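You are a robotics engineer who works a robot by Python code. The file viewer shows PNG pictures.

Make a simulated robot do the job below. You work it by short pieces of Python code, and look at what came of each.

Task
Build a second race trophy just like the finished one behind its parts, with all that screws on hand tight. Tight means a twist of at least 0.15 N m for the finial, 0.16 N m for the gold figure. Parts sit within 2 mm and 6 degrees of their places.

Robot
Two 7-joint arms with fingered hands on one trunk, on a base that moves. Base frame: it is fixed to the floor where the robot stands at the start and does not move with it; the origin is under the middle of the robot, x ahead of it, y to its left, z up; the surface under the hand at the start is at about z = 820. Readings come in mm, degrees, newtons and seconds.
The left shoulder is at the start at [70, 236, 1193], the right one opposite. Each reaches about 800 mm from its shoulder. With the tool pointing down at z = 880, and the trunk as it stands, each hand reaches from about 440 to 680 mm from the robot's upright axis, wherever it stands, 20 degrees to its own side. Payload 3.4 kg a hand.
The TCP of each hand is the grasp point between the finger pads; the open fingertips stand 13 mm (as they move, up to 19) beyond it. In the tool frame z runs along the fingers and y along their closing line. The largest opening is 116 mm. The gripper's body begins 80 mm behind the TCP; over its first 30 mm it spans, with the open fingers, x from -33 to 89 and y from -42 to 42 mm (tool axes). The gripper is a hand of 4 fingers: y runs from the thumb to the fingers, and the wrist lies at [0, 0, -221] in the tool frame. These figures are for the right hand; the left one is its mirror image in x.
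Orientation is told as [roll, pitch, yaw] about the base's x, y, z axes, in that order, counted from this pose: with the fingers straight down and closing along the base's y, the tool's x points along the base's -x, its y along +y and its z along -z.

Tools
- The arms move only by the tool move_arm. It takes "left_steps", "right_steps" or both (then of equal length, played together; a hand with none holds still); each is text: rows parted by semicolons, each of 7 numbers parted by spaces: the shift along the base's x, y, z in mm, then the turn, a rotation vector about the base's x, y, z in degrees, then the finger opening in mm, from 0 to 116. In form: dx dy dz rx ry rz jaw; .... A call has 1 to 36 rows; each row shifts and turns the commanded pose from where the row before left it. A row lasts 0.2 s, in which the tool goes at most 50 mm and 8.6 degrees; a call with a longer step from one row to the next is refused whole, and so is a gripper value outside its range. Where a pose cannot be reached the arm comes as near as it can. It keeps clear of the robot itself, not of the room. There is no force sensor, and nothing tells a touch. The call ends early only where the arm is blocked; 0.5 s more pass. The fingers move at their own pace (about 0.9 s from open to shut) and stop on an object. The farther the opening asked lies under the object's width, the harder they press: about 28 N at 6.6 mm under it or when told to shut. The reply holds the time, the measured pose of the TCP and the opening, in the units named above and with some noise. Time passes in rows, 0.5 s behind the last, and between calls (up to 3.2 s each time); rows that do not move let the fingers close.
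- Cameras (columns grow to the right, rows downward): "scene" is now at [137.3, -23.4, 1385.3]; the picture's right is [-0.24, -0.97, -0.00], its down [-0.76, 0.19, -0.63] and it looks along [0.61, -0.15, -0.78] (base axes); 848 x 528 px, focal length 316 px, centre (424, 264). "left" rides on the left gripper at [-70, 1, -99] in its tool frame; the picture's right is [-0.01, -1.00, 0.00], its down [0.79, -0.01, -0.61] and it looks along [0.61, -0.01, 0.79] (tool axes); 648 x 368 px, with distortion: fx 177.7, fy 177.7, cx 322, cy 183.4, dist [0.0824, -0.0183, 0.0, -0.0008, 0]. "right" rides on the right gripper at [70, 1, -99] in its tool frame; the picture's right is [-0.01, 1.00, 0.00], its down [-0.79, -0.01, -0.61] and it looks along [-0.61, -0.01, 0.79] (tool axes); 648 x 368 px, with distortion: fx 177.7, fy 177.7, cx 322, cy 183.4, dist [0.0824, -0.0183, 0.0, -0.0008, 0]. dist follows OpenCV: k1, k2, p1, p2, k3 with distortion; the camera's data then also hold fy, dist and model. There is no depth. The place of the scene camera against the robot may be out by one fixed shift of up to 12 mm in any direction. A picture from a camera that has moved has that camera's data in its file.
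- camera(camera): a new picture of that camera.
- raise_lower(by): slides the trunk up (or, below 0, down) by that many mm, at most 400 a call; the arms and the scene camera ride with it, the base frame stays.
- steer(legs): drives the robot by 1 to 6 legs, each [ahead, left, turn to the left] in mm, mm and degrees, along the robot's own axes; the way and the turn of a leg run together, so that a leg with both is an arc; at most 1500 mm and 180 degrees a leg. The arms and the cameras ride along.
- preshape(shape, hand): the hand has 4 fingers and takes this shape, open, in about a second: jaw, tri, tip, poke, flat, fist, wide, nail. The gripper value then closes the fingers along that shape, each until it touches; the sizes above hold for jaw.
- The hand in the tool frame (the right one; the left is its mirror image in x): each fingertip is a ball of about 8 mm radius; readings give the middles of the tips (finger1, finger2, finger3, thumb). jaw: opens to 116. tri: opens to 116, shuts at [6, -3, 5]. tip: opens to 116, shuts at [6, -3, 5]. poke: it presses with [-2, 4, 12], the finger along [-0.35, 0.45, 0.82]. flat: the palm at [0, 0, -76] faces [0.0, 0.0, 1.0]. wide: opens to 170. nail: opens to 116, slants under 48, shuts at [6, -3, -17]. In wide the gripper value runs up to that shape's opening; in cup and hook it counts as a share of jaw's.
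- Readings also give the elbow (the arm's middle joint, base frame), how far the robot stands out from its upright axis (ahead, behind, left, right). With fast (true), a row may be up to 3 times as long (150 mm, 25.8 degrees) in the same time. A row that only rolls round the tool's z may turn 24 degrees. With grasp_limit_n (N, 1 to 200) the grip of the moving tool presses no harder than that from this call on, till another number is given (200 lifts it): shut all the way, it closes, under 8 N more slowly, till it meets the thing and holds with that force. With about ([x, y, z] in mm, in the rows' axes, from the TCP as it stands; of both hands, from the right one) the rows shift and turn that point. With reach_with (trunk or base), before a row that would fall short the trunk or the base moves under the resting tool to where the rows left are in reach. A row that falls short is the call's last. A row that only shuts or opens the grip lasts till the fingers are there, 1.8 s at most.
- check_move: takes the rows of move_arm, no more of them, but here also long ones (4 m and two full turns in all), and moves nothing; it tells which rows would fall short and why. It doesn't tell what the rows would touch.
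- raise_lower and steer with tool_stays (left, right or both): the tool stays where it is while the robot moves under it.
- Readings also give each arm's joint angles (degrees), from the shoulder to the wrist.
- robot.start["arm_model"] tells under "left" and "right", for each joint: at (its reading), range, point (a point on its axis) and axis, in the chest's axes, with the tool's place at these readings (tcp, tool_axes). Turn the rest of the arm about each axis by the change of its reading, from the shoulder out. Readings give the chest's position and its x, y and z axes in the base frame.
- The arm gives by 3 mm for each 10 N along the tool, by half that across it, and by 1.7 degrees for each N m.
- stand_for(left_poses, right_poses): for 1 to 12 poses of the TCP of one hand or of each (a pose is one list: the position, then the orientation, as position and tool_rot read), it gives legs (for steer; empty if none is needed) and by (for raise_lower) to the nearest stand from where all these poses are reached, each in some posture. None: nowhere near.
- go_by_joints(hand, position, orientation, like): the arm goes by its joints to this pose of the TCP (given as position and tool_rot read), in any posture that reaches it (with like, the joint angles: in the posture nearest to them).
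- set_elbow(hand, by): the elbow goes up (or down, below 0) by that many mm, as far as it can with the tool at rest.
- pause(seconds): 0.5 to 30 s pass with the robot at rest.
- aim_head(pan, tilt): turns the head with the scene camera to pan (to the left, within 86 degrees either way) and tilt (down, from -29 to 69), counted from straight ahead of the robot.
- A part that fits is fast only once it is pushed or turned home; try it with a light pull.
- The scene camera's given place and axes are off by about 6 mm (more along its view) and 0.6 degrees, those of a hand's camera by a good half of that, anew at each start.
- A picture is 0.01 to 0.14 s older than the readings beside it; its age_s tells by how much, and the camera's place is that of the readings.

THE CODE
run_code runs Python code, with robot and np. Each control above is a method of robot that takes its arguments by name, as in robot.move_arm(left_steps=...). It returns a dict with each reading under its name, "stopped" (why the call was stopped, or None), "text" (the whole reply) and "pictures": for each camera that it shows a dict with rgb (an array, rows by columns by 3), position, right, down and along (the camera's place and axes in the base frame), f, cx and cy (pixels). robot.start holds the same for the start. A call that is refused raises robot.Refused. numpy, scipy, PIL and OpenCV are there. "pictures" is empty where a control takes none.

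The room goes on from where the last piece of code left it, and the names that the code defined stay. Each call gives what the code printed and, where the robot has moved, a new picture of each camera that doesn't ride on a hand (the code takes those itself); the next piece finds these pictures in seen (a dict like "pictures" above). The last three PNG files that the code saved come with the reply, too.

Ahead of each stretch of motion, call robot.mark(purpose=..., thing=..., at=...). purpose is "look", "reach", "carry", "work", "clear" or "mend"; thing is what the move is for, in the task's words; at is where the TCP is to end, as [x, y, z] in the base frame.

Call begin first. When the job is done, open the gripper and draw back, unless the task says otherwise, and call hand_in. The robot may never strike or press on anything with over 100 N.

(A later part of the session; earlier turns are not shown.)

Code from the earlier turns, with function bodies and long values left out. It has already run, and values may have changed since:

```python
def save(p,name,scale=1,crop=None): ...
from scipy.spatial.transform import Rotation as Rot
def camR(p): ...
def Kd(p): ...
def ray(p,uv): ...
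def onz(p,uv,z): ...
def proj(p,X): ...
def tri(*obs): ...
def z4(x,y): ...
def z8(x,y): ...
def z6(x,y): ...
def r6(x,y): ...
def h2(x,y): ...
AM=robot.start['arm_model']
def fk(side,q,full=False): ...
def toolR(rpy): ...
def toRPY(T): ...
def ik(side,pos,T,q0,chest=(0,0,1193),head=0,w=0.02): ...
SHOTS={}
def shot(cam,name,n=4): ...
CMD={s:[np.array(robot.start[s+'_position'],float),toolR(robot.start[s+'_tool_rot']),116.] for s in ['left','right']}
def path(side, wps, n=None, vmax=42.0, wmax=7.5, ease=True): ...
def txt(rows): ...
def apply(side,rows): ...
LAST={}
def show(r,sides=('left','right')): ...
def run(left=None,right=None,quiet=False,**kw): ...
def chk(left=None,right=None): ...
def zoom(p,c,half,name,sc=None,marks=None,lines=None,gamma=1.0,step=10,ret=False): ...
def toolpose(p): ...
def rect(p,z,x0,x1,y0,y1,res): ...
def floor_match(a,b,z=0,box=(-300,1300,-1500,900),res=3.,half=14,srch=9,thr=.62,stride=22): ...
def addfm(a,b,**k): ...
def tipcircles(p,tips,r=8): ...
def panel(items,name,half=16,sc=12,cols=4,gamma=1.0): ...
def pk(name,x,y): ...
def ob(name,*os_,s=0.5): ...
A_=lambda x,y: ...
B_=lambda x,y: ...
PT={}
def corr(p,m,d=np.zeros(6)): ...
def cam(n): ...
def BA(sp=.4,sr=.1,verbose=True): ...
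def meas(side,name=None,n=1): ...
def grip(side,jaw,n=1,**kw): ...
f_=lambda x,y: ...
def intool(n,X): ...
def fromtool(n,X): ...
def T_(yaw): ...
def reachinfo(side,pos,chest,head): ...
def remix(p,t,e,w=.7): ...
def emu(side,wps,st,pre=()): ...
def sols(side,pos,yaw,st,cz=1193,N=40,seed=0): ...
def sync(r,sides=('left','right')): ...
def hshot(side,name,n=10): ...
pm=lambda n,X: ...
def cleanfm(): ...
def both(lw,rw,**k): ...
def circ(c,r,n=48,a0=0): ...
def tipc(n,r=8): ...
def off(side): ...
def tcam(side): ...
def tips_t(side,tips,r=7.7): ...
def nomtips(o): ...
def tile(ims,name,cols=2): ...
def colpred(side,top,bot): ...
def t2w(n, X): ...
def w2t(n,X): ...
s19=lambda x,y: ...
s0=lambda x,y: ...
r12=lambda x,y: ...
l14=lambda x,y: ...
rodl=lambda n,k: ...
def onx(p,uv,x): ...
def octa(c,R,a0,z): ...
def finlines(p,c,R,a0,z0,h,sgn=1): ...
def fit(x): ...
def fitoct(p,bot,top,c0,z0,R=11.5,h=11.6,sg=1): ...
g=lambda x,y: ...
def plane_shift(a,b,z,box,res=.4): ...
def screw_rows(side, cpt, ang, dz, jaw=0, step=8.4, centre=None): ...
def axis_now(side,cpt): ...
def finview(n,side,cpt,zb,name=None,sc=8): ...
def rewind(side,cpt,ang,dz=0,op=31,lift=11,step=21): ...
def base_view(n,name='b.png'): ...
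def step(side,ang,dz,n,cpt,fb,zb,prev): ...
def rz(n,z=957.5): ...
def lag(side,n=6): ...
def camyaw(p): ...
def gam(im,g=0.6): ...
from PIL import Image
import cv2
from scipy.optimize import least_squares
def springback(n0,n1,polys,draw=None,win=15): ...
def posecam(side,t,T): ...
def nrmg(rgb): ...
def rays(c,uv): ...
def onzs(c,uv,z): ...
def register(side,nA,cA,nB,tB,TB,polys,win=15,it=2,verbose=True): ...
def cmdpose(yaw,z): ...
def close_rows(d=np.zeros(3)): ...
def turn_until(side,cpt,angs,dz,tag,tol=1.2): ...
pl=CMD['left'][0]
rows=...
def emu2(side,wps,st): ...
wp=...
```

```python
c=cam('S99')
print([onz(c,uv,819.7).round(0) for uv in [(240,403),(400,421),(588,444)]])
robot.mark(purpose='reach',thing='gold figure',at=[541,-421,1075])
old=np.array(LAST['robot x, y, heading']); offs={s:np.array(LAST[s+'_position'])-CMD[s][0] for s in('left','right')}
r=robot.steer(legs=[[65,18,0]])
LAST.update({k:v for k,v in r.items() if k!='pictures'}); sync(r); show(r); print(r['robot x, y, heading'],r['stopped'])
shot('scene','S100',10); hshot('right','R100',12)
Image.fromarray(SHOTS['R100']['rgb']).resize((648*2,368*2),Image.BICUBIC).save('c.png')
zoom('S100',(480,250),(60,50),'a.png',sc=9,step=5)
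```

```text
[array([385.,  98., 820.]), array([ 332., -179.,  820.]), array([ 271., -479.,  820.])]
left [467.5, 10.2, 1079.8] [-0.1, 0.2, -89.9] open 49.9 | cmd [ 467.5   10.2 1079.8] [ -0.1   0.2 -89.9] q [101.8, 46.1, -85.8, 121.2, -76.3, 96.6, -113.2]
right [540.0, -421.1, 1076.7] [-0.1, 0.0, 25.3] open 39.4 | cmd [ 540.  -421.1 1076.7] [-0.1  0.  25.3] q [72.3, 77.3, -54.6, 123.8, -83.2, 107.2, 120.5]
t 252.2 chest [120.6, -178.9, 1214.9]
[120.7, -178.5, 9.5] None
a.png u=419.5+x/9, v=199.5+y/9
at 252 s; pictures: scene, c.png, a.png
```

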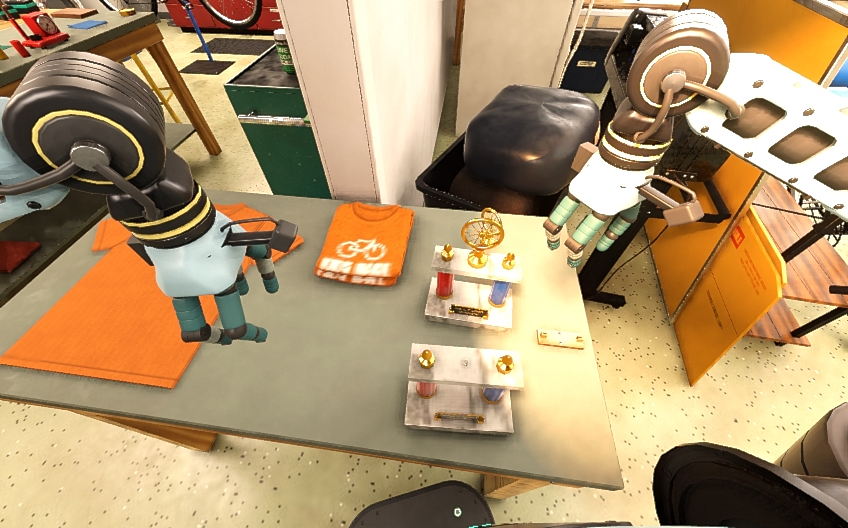

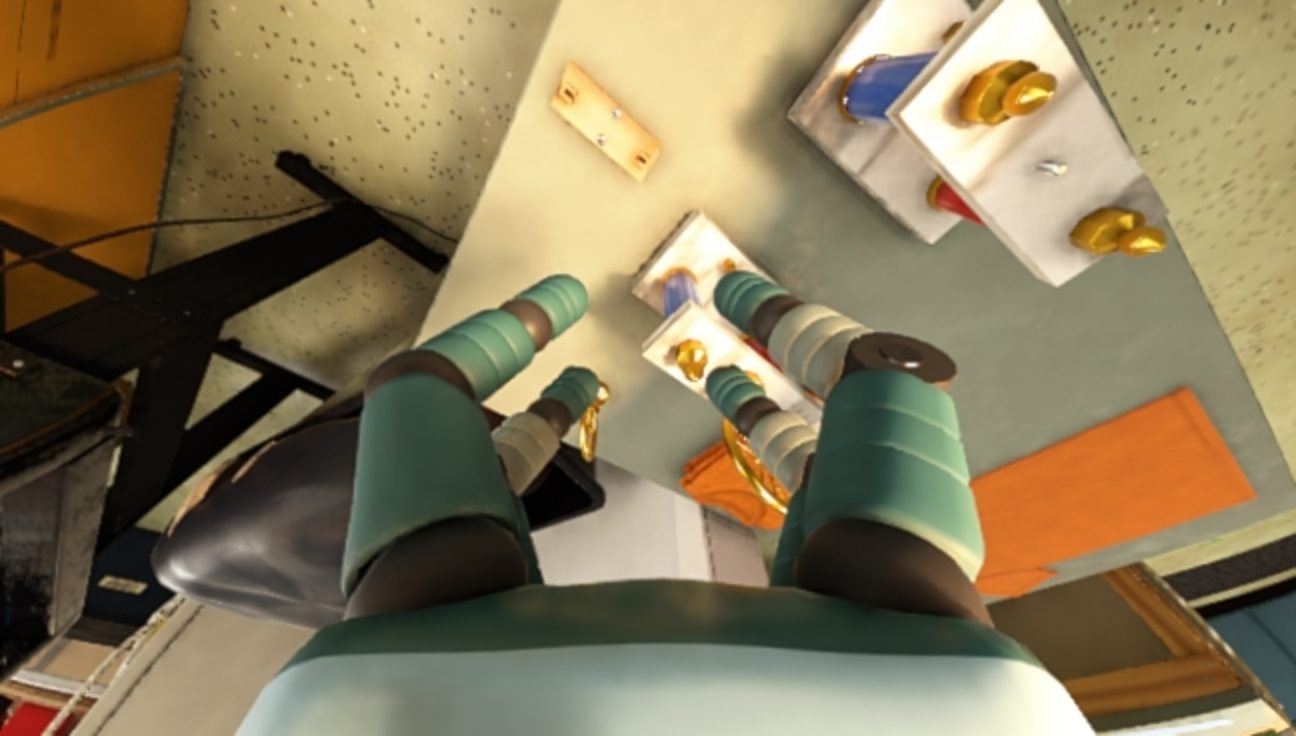

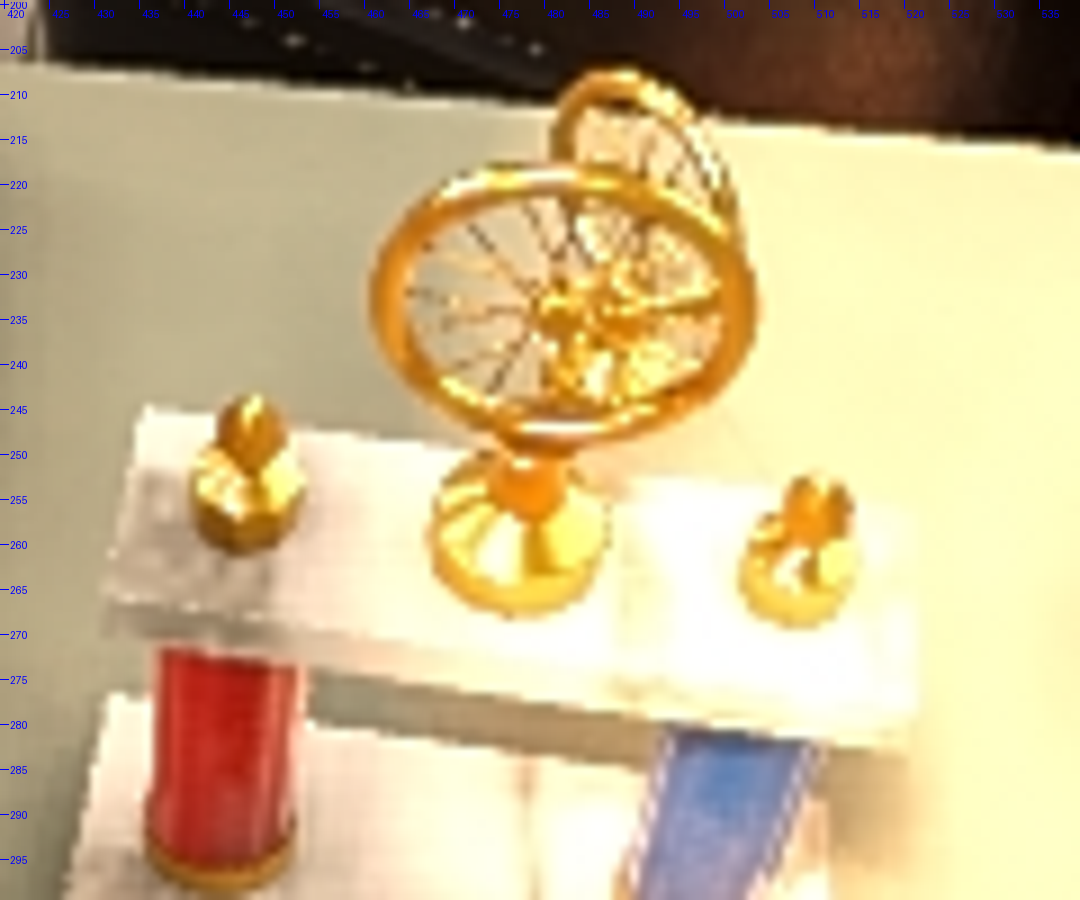

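```python
zoom('R70',(80,285),(80,82),'a.png',sc=7,step=10)
zoom('R72',(112,300),(80,68),'b.png',sc=7,step=10)
zoom('R99',(375,252),(40,45),'c.png',sc=11,step=5)
```

```text
a.png u=-0.5+x/7, v=202.5+y/7
b.png u=31.5+x/7, v=231.5+y/7
c.png u=334.5+x/11, v=206.5+y/11
at 252 s; pictures: a.png, b.png, c.png
```

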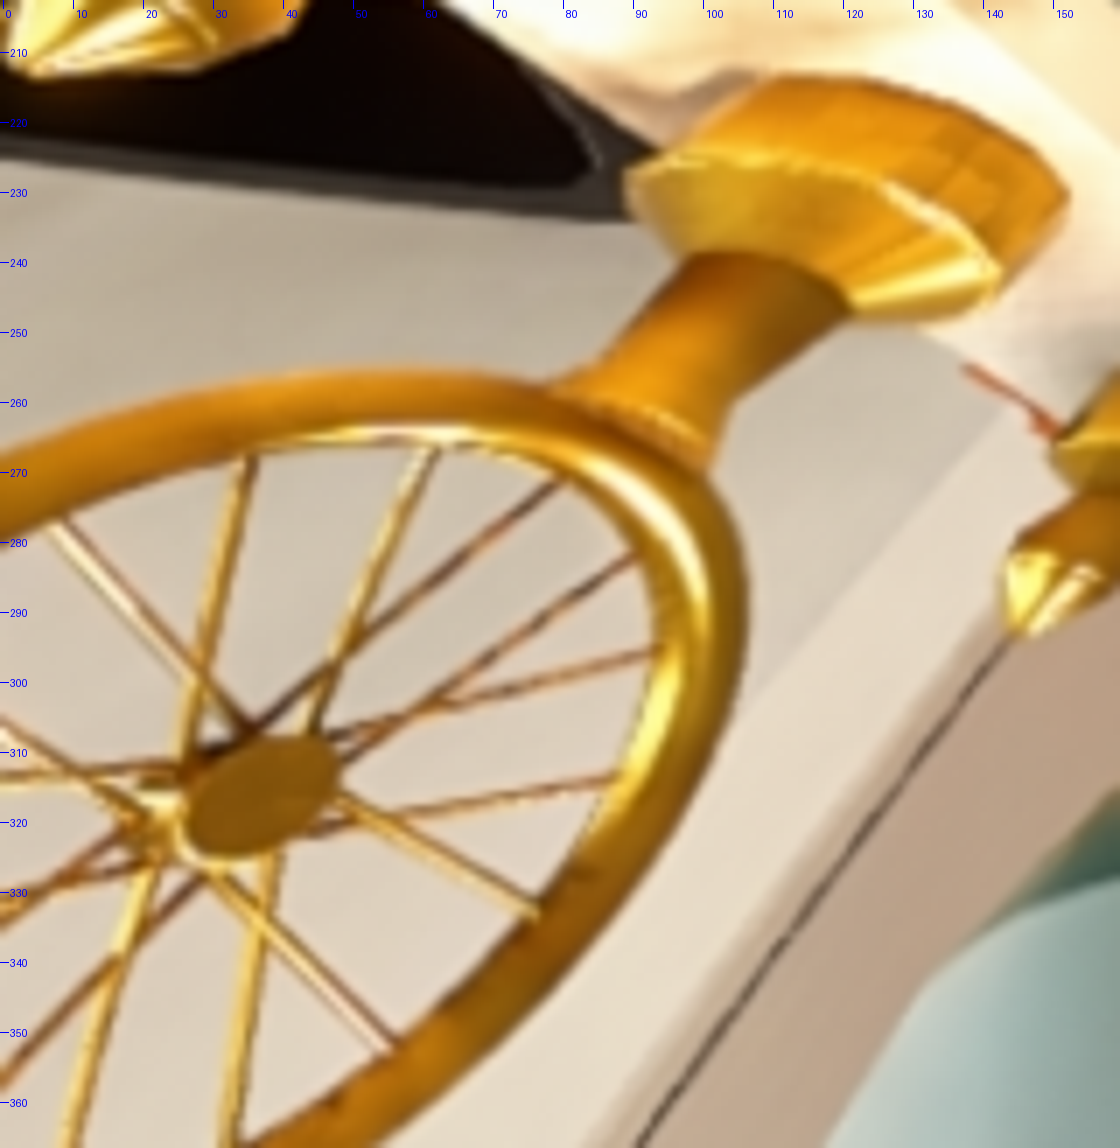

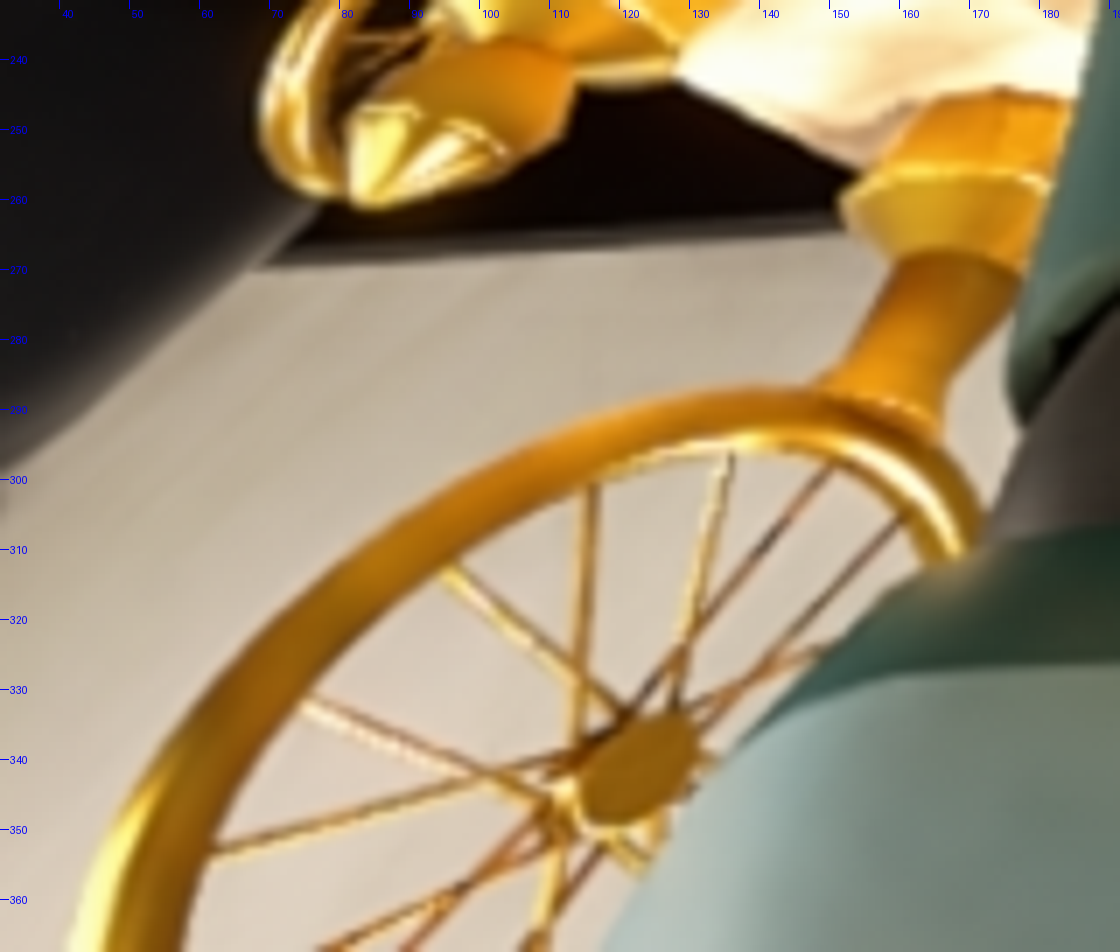

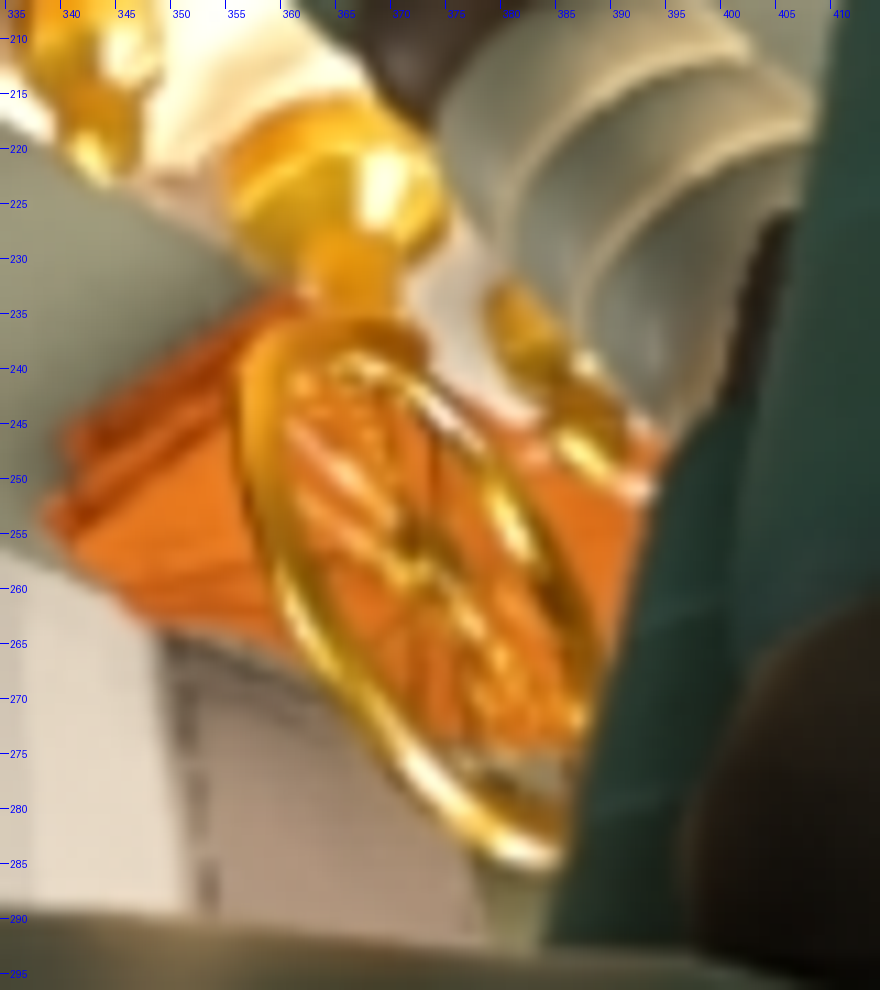

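```python
def ring(c,R,a,n=360):
    t=np.linspace(0,2*np.pi,n+1); d=np.array([np.cos(np.radians(a)),np.sin(np.radians(a)),0])
    return np.array(c)+R*(np.outer(np.cos(t),d)+np.outer(np.sin(t),[0,0,1]))
def raydist(c,uv,Pts):
    o,v=ray(c,uv); return np.min(np.linalg.norm(np.cross(Pts-o,v),axis=1))
Z=lambda u0,v0,sc,L:[(u0+x/sc,v0+y/sc) for x,y in L]
edge={'R70':Z(-.5,202.5,7,[(100,415),(250,377),(400,368),(735,530),(748,620),(720,740),(640,890),(520,1030),(400,1130),(120,490),(320,445),(500,455),(610,510),(655,610),(630,740),(560,880),(470,985),(330,1090)]),
'R72':Z(31.5,231.5,7,[(70,930),(130,790),(270,620),(450,495),(620,415),(760,387),(185,920),(250,775),(380,625),(520,525),(660,465),(790,450),(900,520)]),
'S100':Z(419.5,199.5,9,[(368,295),(400,220),(470,175),(560,162),(660,180),(735,240),(758,310),(725,385),(640,432),(410,385),(480,425),(404,300),(440,230),(520,198),(620,200),(690,245),(722,305)]),
'S99':Z(419.5,183.5,12,[(238,290),(275,200),(350,145),(450,122),(550,135),(265,395),(340,460),(278,295),(310,220),(390,172),(500,165),(600,195),(668,280)])}
cl={'R99':Z(334.5,206.5,11,[(262,400),(272,520),(300,625),(355,700),(430,780),(510,848),(510,520),(435,415),(555,600)])}
cams={k:cam(k) for k in list(edge)+list(cl)}
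def f(x):
    Pts=ring(x[:3],x[3],x[4],1440)
    return np.array([raydist(cams[k],uv,Pts)-x[5] for k in edge for uv in edge[k]]+[raydist(cams[k],uv,Pts) for k in cl for uv in cl[k]])
s=least_squares(f,[612,-300,1026,33,75,2.7],loss='soft_l1',f_scale=0.7,diff_step=None,x_scale=[1,1,1,1,1,1]); print(s.x.round(2),np.abs(f(s.x)).mean()); MW=s.x
a,b=PT['modelFL'],PT['modelFR']; print('model axis',np.degrees(np.arctan2(*(a-b)[[1,0]])))
print('model plate top z by finials?',[onz(cam('S100'),uv,957.5).round(1) for uv in [(436,244.8),(430.7,266)]])
tile([zoom(k,c,h,None,sc=sc,ret=True,lines=[proj(cams[k],ring(MW[:3],MW[3],MW[4],72))]) for k,c,h,sc in[('R70',(80,285),(80,80),4),('S100',(482,240),(40,40),8),('R99',(375,252),(40,40),8),('R72',(112,290),(80,80),4)]],'a.png',2)
```

```text
[ 615.8 -306.2 1025.9   32.1   74.6    3. ] 0.49151230634147214
model axis 74.66097319461052
model plate top z by finials? [array([ 660.4, -237.2,  957.5]), array([ 609.8, -222. ,  957.5])]
at 252 s; pictures: a.png
```

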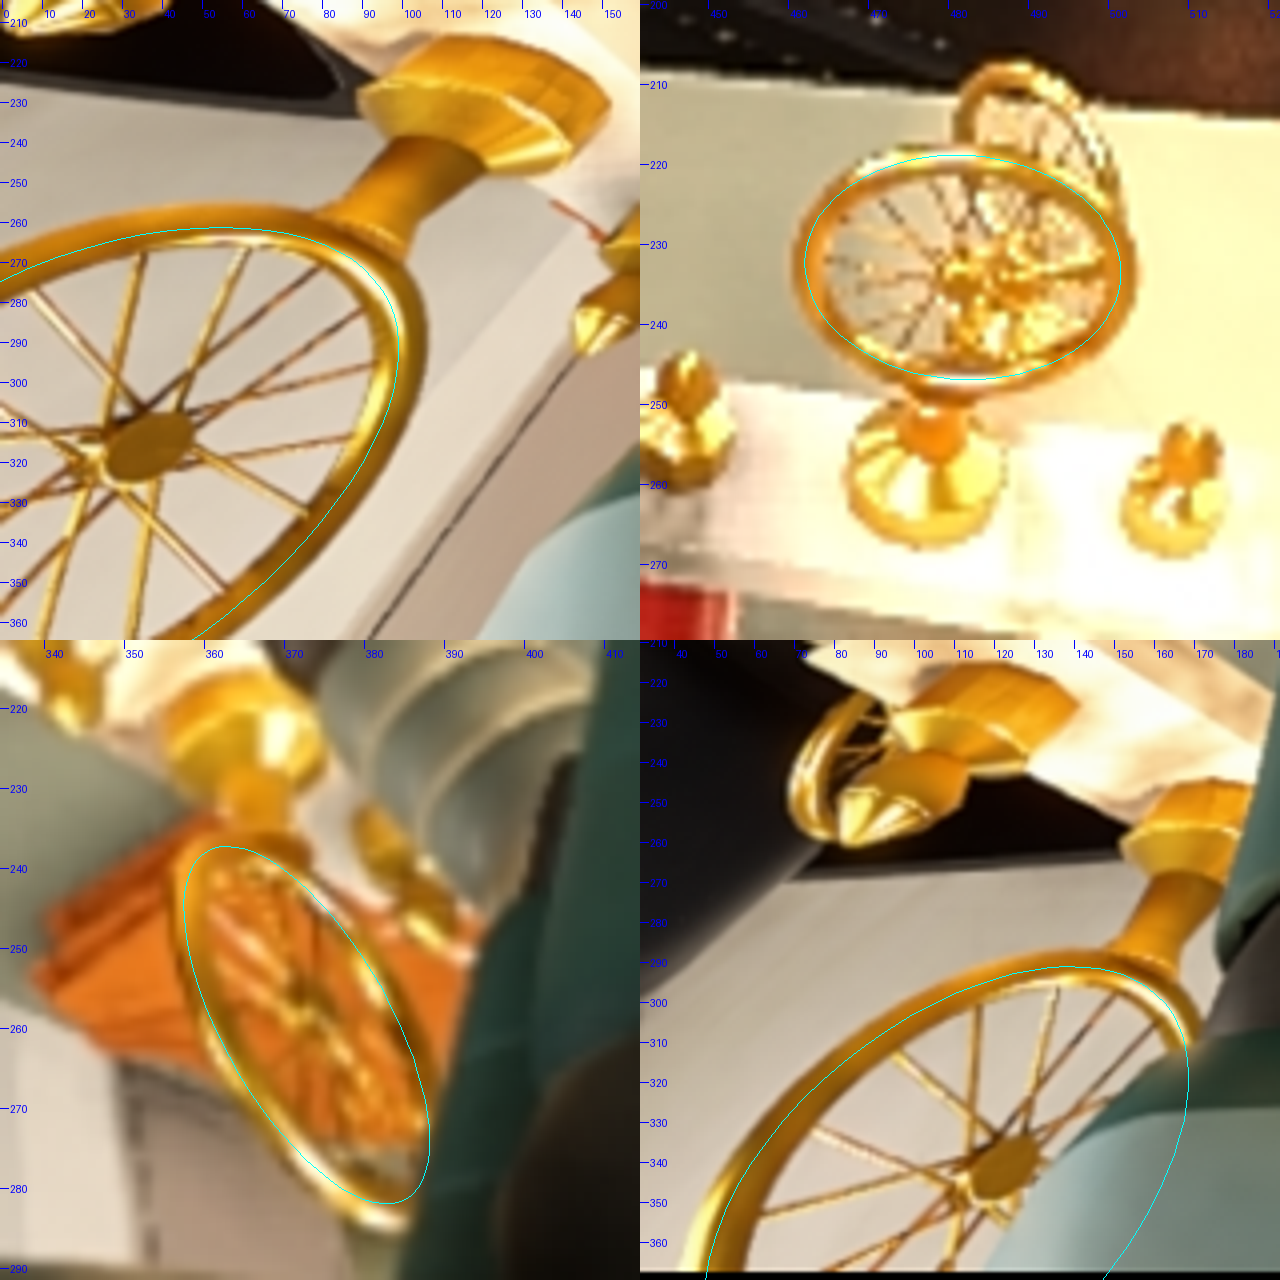

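```python
edge2={'S100':Z(419.5,199.5,9,[(551,140),(565,95),(615,68),(670,92),(715,150),(740,215)]),
'S99':Z(419.5,183.5,12,[(565,122),(625,92),(690,125),(745,195),(773,290),(762,385)]),
'R99':Z(266.5,197.5,16,[(437,420),(420,560),(415,660),(440,760),(475,812),(520,740),(540,620),(548,470)]),
'R72':Z(31.5,231.5,7,[(300,5),(260,100),(285,175),(330,197)])}
cams.update({k:cam(k) for k in edge2})
def f(x):
    Pts=ring([x[0],x[1],x[3]],MW[3],x[2],1440)
    return np.r_[[raydist(cams[k],uv,Pts)-MW[5] for k in edge2 for uv in edge2[k]],(x[3]-888.1)*1.0]
s=least_squares(f,[780,-386,25,888],loss='soft_l1',f_scale=0.7); print(s.x.round(2),np.round(f(s.x),1)); FW=s.x
FG=np.array([FW[0],FW[1],FW[3]])
tile([zoom(k,proj(cam(k),FG)[0],(30,30),None,sc=10,ret=True,lines=[proj(cam(k),ring(FG,MW[3],FW[2],72)),proj(cam(k),circ([FG[0],FG[1],819.7],17))]) for k in['S100','S99','R99','R100']],'a.png',2)
```

```text
[ 787.9 -383.3   43.6  888.3] [-1.  -2.1  1.1 -1.  -1.2 -0.1 -2.   0.9 -1.4 -1.6  0.5 -1.1  2.8  1.5 -2.2 -1.   1.5  0.4 -0.2  0.  -0.5 -2.7 -1.2 -0.6  0.2]
at 252 s; pictures: a.png
```

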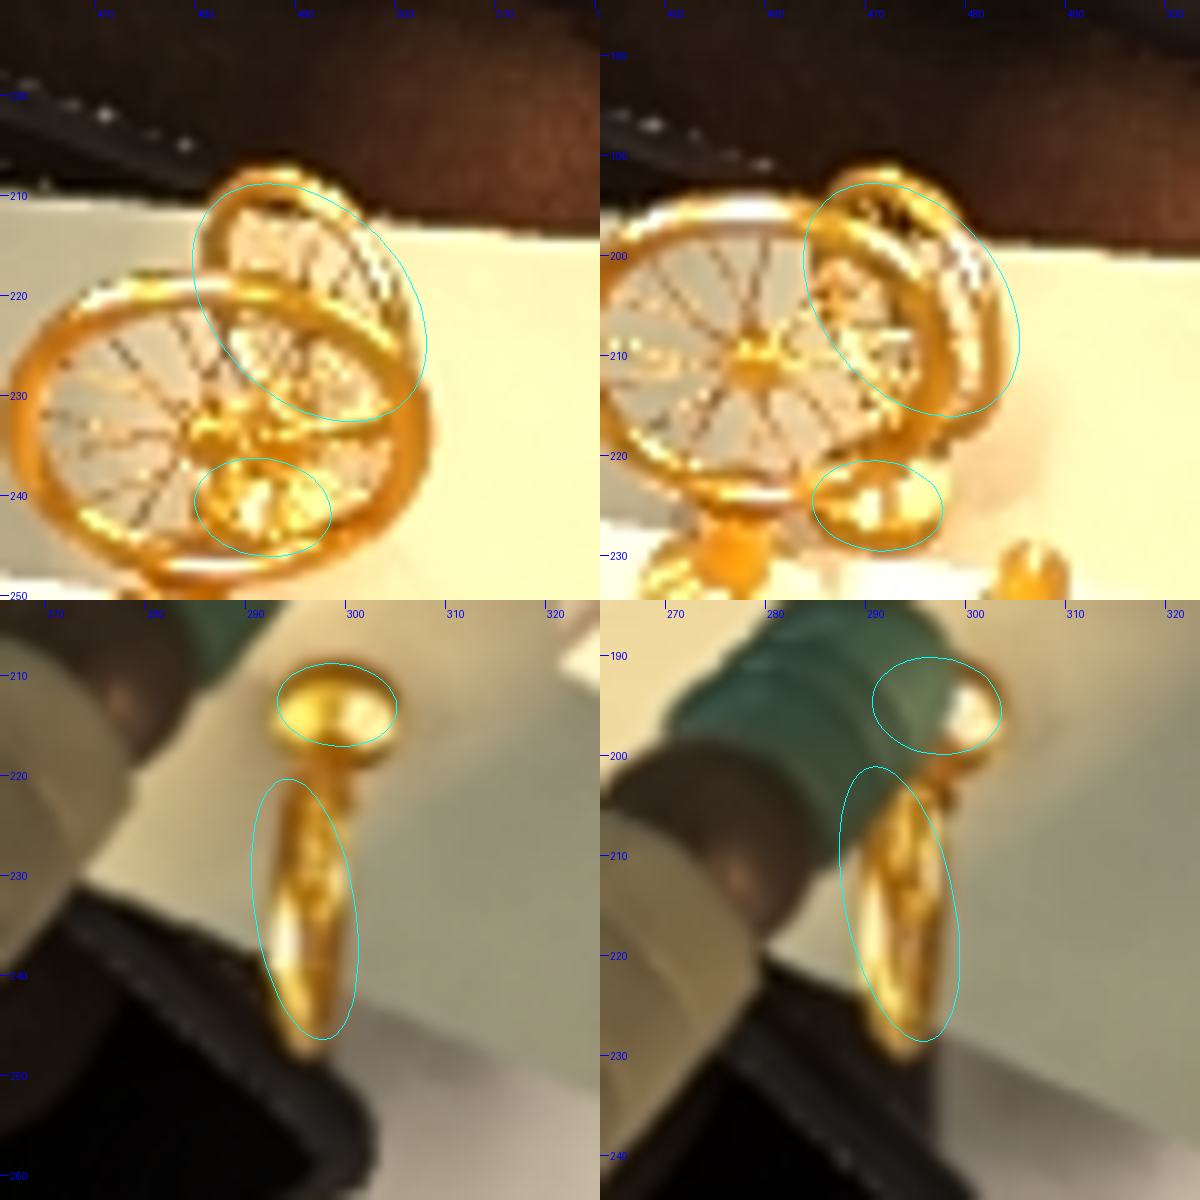

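```python
def sdist(c,uv,Pts):
    d=raydist(c,uv,Pts); poly=proj(c,Pts[::10]).astype(np.float32)
    return -d if cv2.pointPolygonTest(poly,(float(uv[0]),float(uv[1])),False)>0 else d
def f(x):
    Pts=ring([x[0],x[1],x[3]],MW[3],x[2],1440)
    return np.r_[[sdist(cams[k],uv,Pts)-MW[5] for k in edge2 for uv in edge2[k]],(x[3]-888.1)*1.0]
s=least_squares(f,[788,-383,25,888],loss='soft_l1',f_scale=0.7); print(s.x.round(2),np.round(f(s.x),1)); FW=s.x
FG=np.array([FW[0],FW[1],FW[3]])
tile([zoom(k,proj(cam(k),FG)[0],(30,30),None,sc=10,ret=True,lines=[proj(cam(k),ring(FG,MW[3],FW[2],72)),proj(cam(k),circ([FG[0],FG[1],819.7],17))]) for k in['S100','S99','R99','R100']],'a.png',2)
```

```text
[ 786.5 -382.6   28.5  888.1] [-0.1 -0.2  0.3  0.  -0.5 -0.1 -0.3  0.3 -0.1  0.1 -0.4  0.  -0.5  0.2  1.3  0.   1.2 -0.4  0.5  2.3  0.7  0.2 -0.7 -0.3  0. ]
at 252 s; pictures: a.png
```

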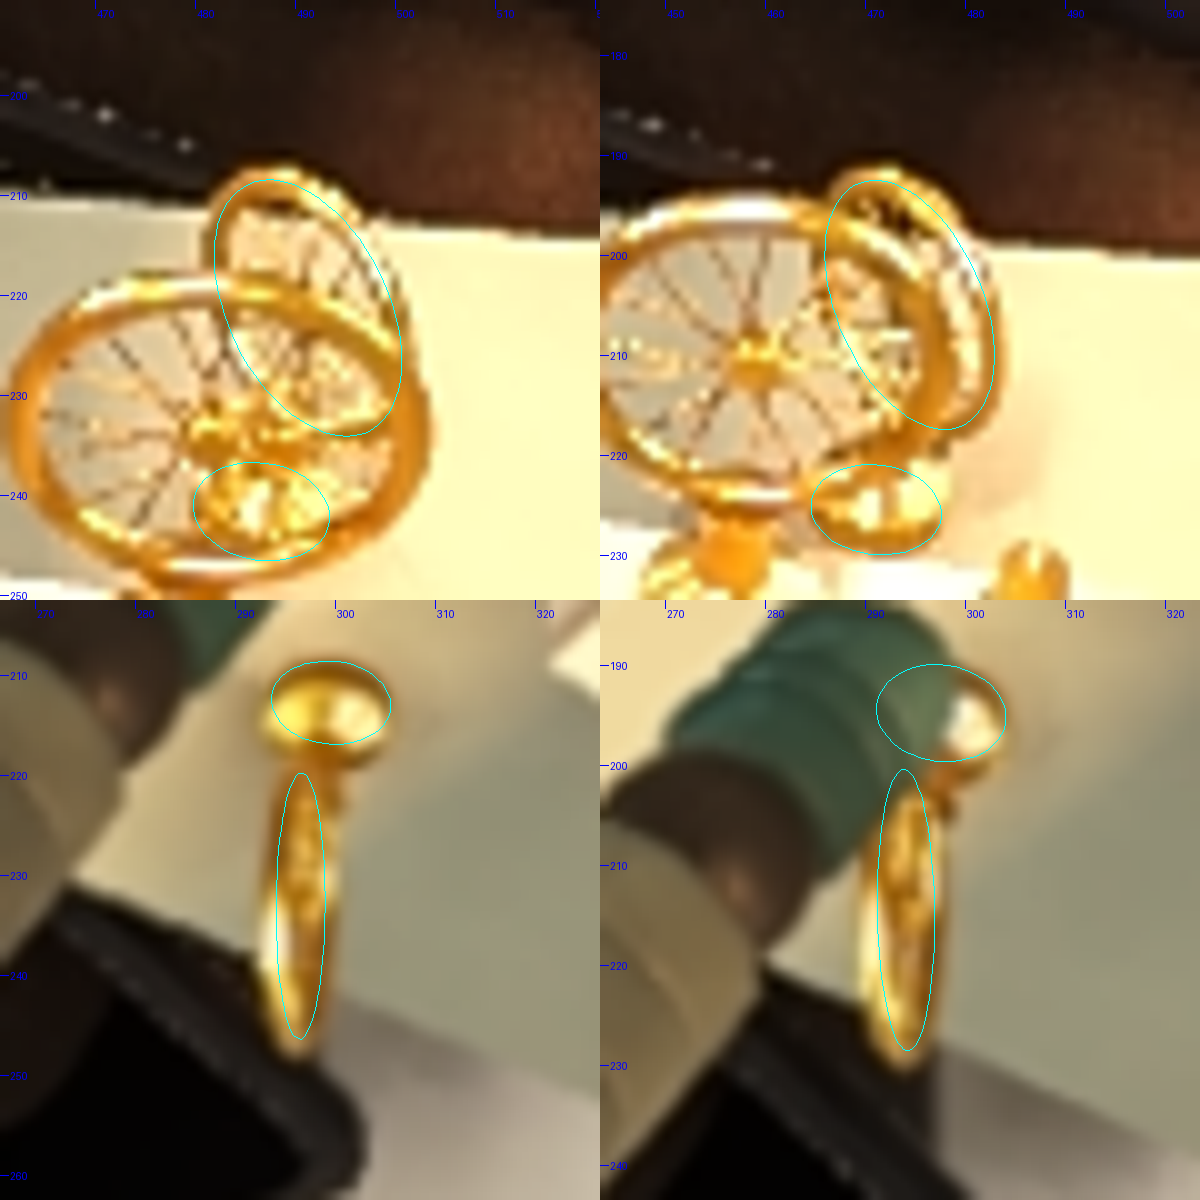

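```python
CMD['right'][1]=T_(toRPY(CMD['right'][1])[2]) if False else CMD['right'][1]
hov=np.array([FG[0],FG[1],950.])
robot.mark(purpose='reach',thing='gold figure',at=[round(float(FG[0]),1),round(float(FG[1]),1),915.5])
rows=path('right',[([660,-425,1070],[0,0,27],36),([765,-394,1010],[0,0,28.5],30),(hov+[0,0,22],[0,0,28.5],28),(hov,[0,0,28.5],28)],vmax=40)
chk(right=rows)
r=run(right=rows)
hshot('right','R101',14); shot('scene','S101',8)
c=cam('R101')
zoom('R101',(324,150),(60,75),'a.png',sc=7,step=10,lines=[proj(c,ring(FG,MW[3],FW[2],72)),proj(c,circ([FG[0],FG[1],819.7],17))])
Image.fromarray(SHOTS['R101']['rgb']).resize((648*2,368*2),Image.BICUBIC).save('c.png')
```

```text
every row is in reach
right fingertips at the last pose, as now bent (base frame): [[758.0, -368.0, 944.0], [791.0, -349.0, 944.0], [817.0, -398.0, 944.0], [785.0, -416.0, 945.0]]
right [788.1, -381.5, 949.0] [-0.1, 0.2, 28.6] open 26.3 | cmd [ 786.5 -382.6  950. ] [ 0.   0.  28.5] q [78.7, 28.5, -69.8, 41.8, -107.8, 92.2, 82.0]
t 254.5 chest [122.3, -177.3, 1209.2]
a.png u=263.5+x/7, v=74.5+y/7
at 254 s; pictures: scene, a.png, c.png
```

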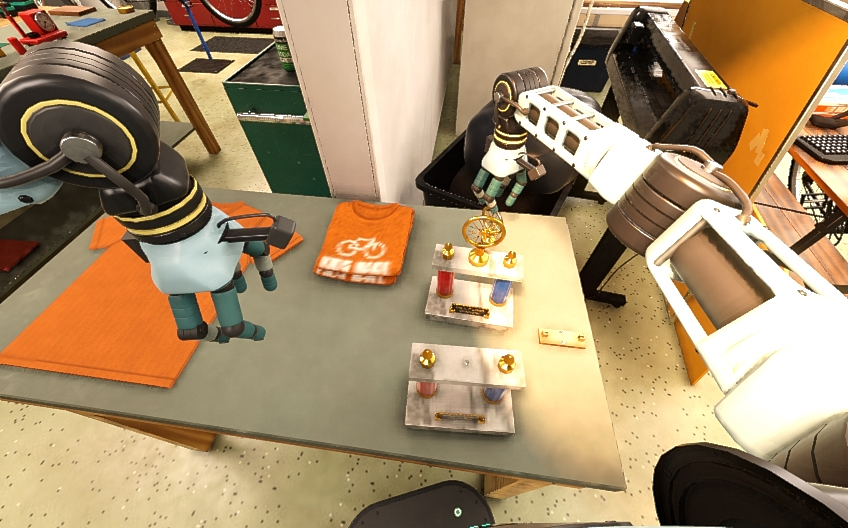

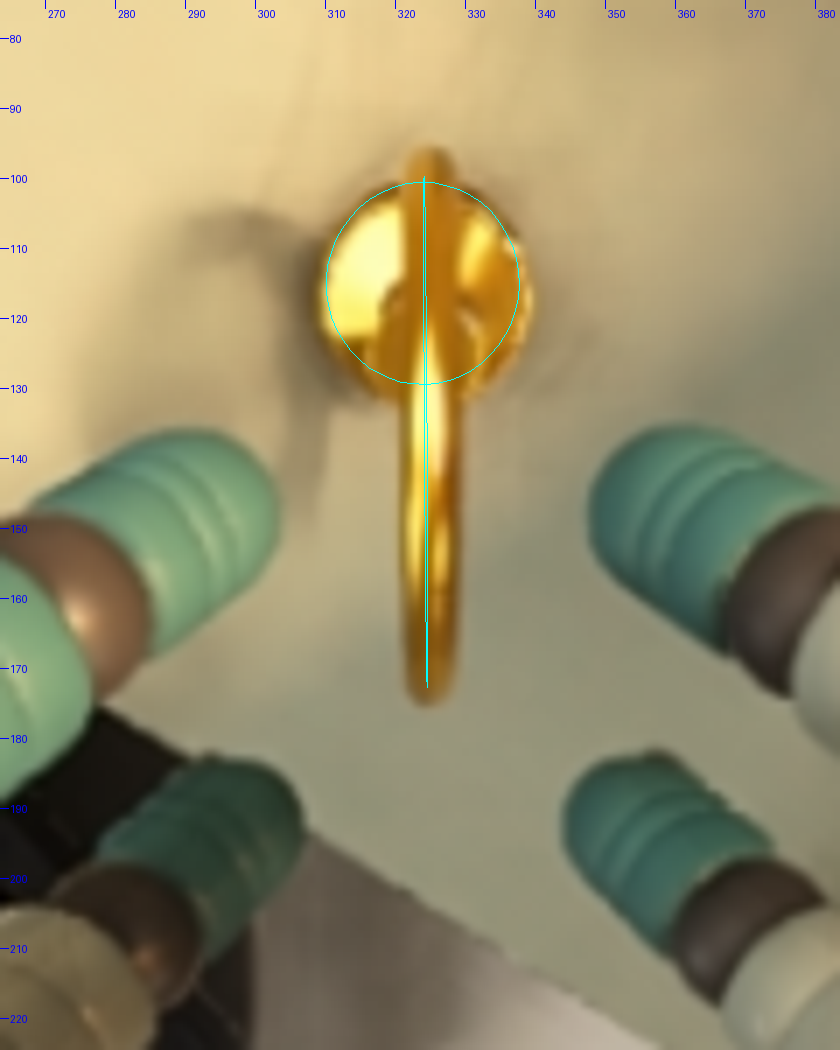

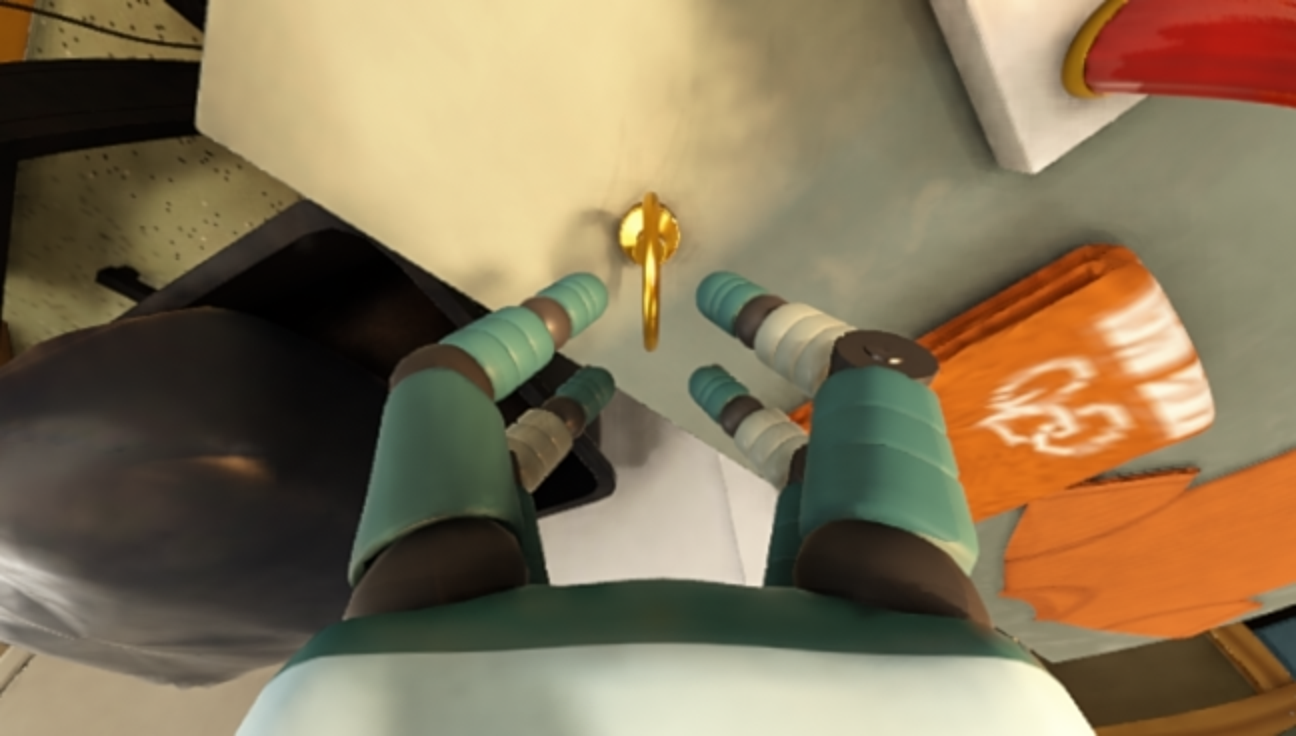

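```python
tc=tcam('right')
def wheel_in_tool(vn,vf,un,uf,Ro=35.1):
    o,v1=ray(tc,(un,vn)); o,v2=ray(tc,(uf,vf)); b=v1+v2; b/=np.linalg.norm(b); half=np.arccos(v1@b)
    return o+b*Ro/np.sin(half)
W=wheel_in_tool(95.3,175.4,325.0,324.9); print(W.round(2), 'by reading z',949.0-888.1)
print(onz(tc,(325.0,135),949.3-888.1-30).round(2))
zoom('R101',(325,135),(22,45),'a.png',sc=12,step=5,lines=[proj(tc,circ([W[0],W[1],W[2]+68.4-z],17.2)) for z in (0,11.5)])
```

```text
[ 2.3  0.5 60.6] by reading z 60.89999999999998
[17.2  0.2 31.2]
a.png u=302.5+x/12, v=89.5+y/12
at 254 s; pictures: a.png
```

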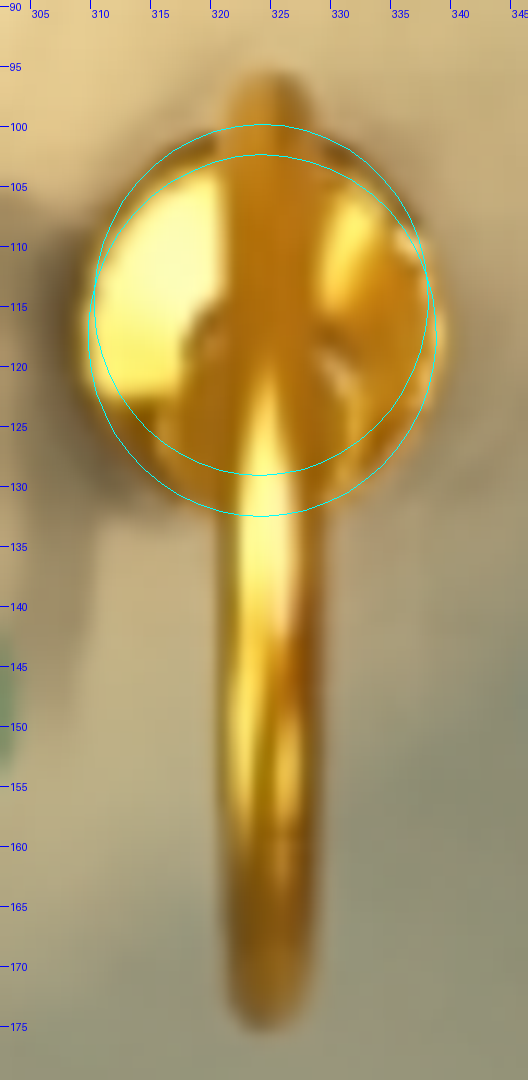

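```python
p=CMD['right'][0]; tgt=p+CMD['right'][1]@np.array([2.0,0,33.2])
rows=path('right',[(tgt+[0,0,15],None,26),(tgt,None,22)],vmax=11)
r=run(right=rows)
hshot('right','R102',14); shot('scene','S102',8)
W=np.array([0,0.5,27.4])
def ringT(c,R=32.1,n=72): t=np.linspace(0,2*np.pi,n+1); return np.array(c)+R*np.c_[np.cos(t),0*t,np.sin(t)]
def wview(n,W,name=None,sc=8):
    sil=proj(tc,ringT(W,35.1,720)); i,j=np.argmin(sil[:,1]),np.argmax(sil[:,1])
    return zoom(n,(325,155),(42,62),name,sc=sc,step=5,ret=name is None,marks=[sil[i],sil[j]],lines=[proj(tc,circ([W[0],W[1],W[2]+68.4-z],17.2)) for z in (0,11.5)])
wview('R102',W,'a.png')
zoom('S102',(492,215),(35,35),'b.png',sc=14,step=5)
```

```text
right [784.8, -383.4, 916.1] [-0.3, -0.1, 28.6] open 22.6 | cmd [ 784.7 -383.6  916.8] [ 0.   0.  28.5] q [75.4, 28.8, -70.3, 42.0, -108.1, 88.5, 82.1]
t 256.6 chest [122.4, -177.1, 1209.2]
a.png u=282.5+x/8, v=92.5+y/8
b.png u=456.5+x/14, v=179.5+y/14
at 257 s; pictures: scene, a.png, b.png
```

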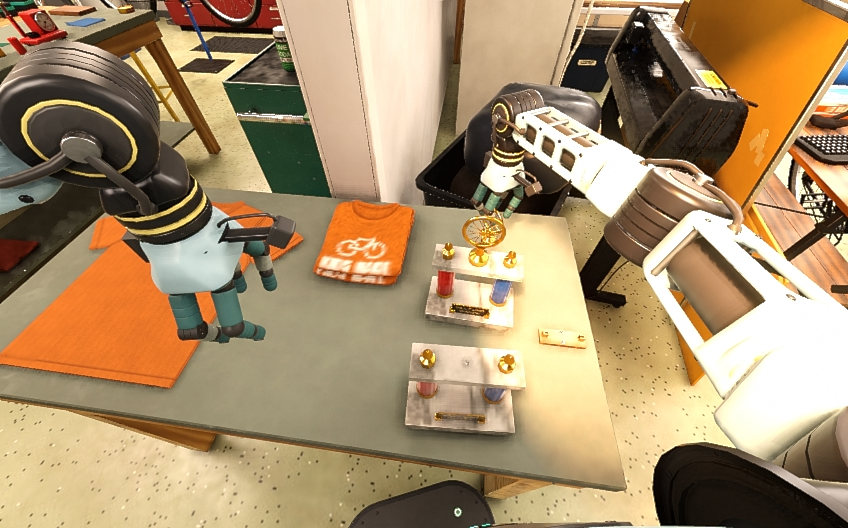

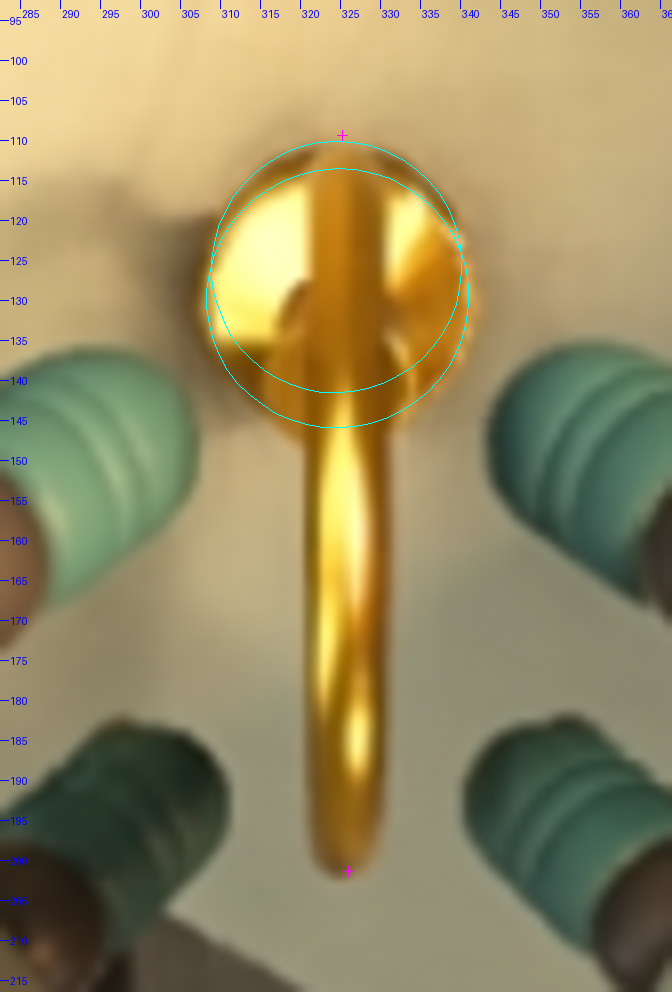

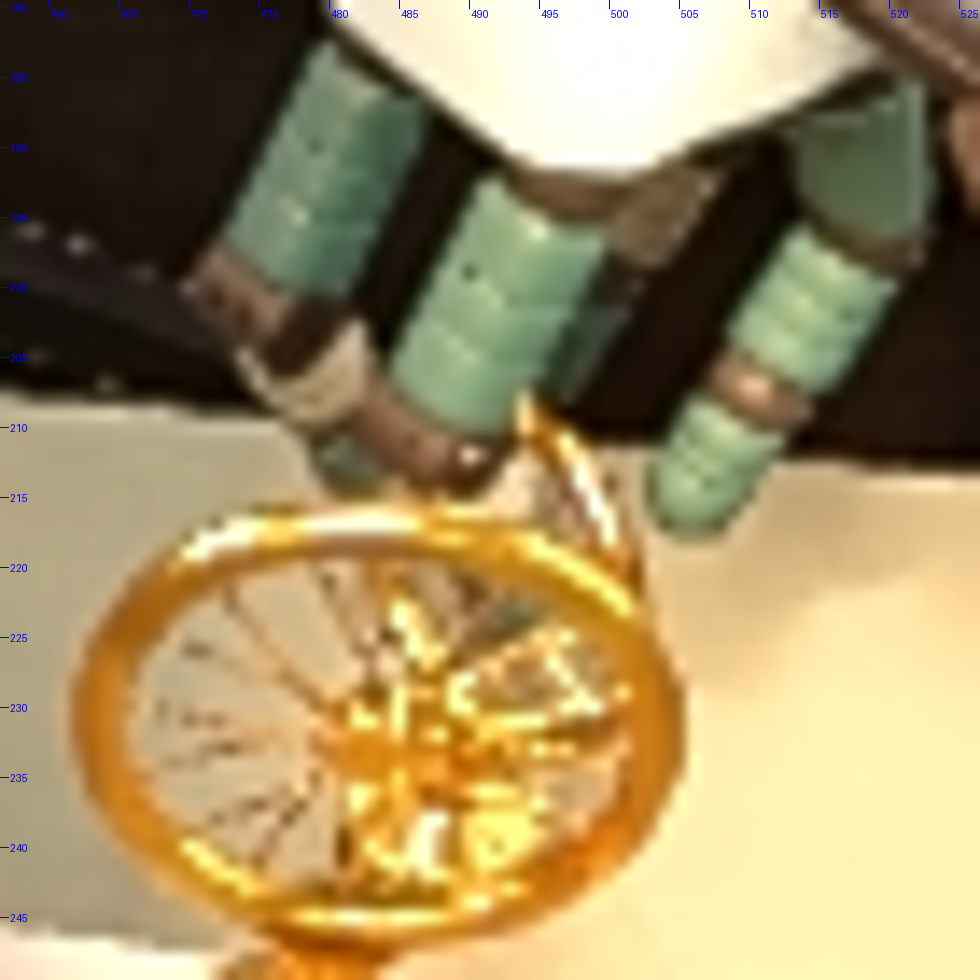

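```python
d=CMD['right'][1]@np.array([-0.5,0,0])
r=run(right=np.array([np.r_[d,0,0,0,16],[0,0,0,0,0,0,10],[0,0,0,0,0,0,5],[0,0,0,0,0,0,0]],float),grasp_limit_n=20)
print(r['right_fingertips'])
hshot('right','R103',14)
tile([wview('R102',W),wview('R103',W)],'a.png',2)
```

```text
right [785.7, -382.5, 915.4] [-0.3, -0.1, 28.6] open 14.4 | cmd [ 785.2 -383.3  916.8] [ 0.   0.  28.5] q [75.5, 28.5, -70.3, 41.5, -108.1, 88.5, 81.8]
t 258.0 chest [122.5, -177.1, 1209.2]
[[19.0, 7.2, 2.0], [-19.0, 8.9, 1.9], [-18.9, -7.5, 2.6], [18.4, -9.4, 1.7]]
at 258 s; pictures: scene, a.png
```

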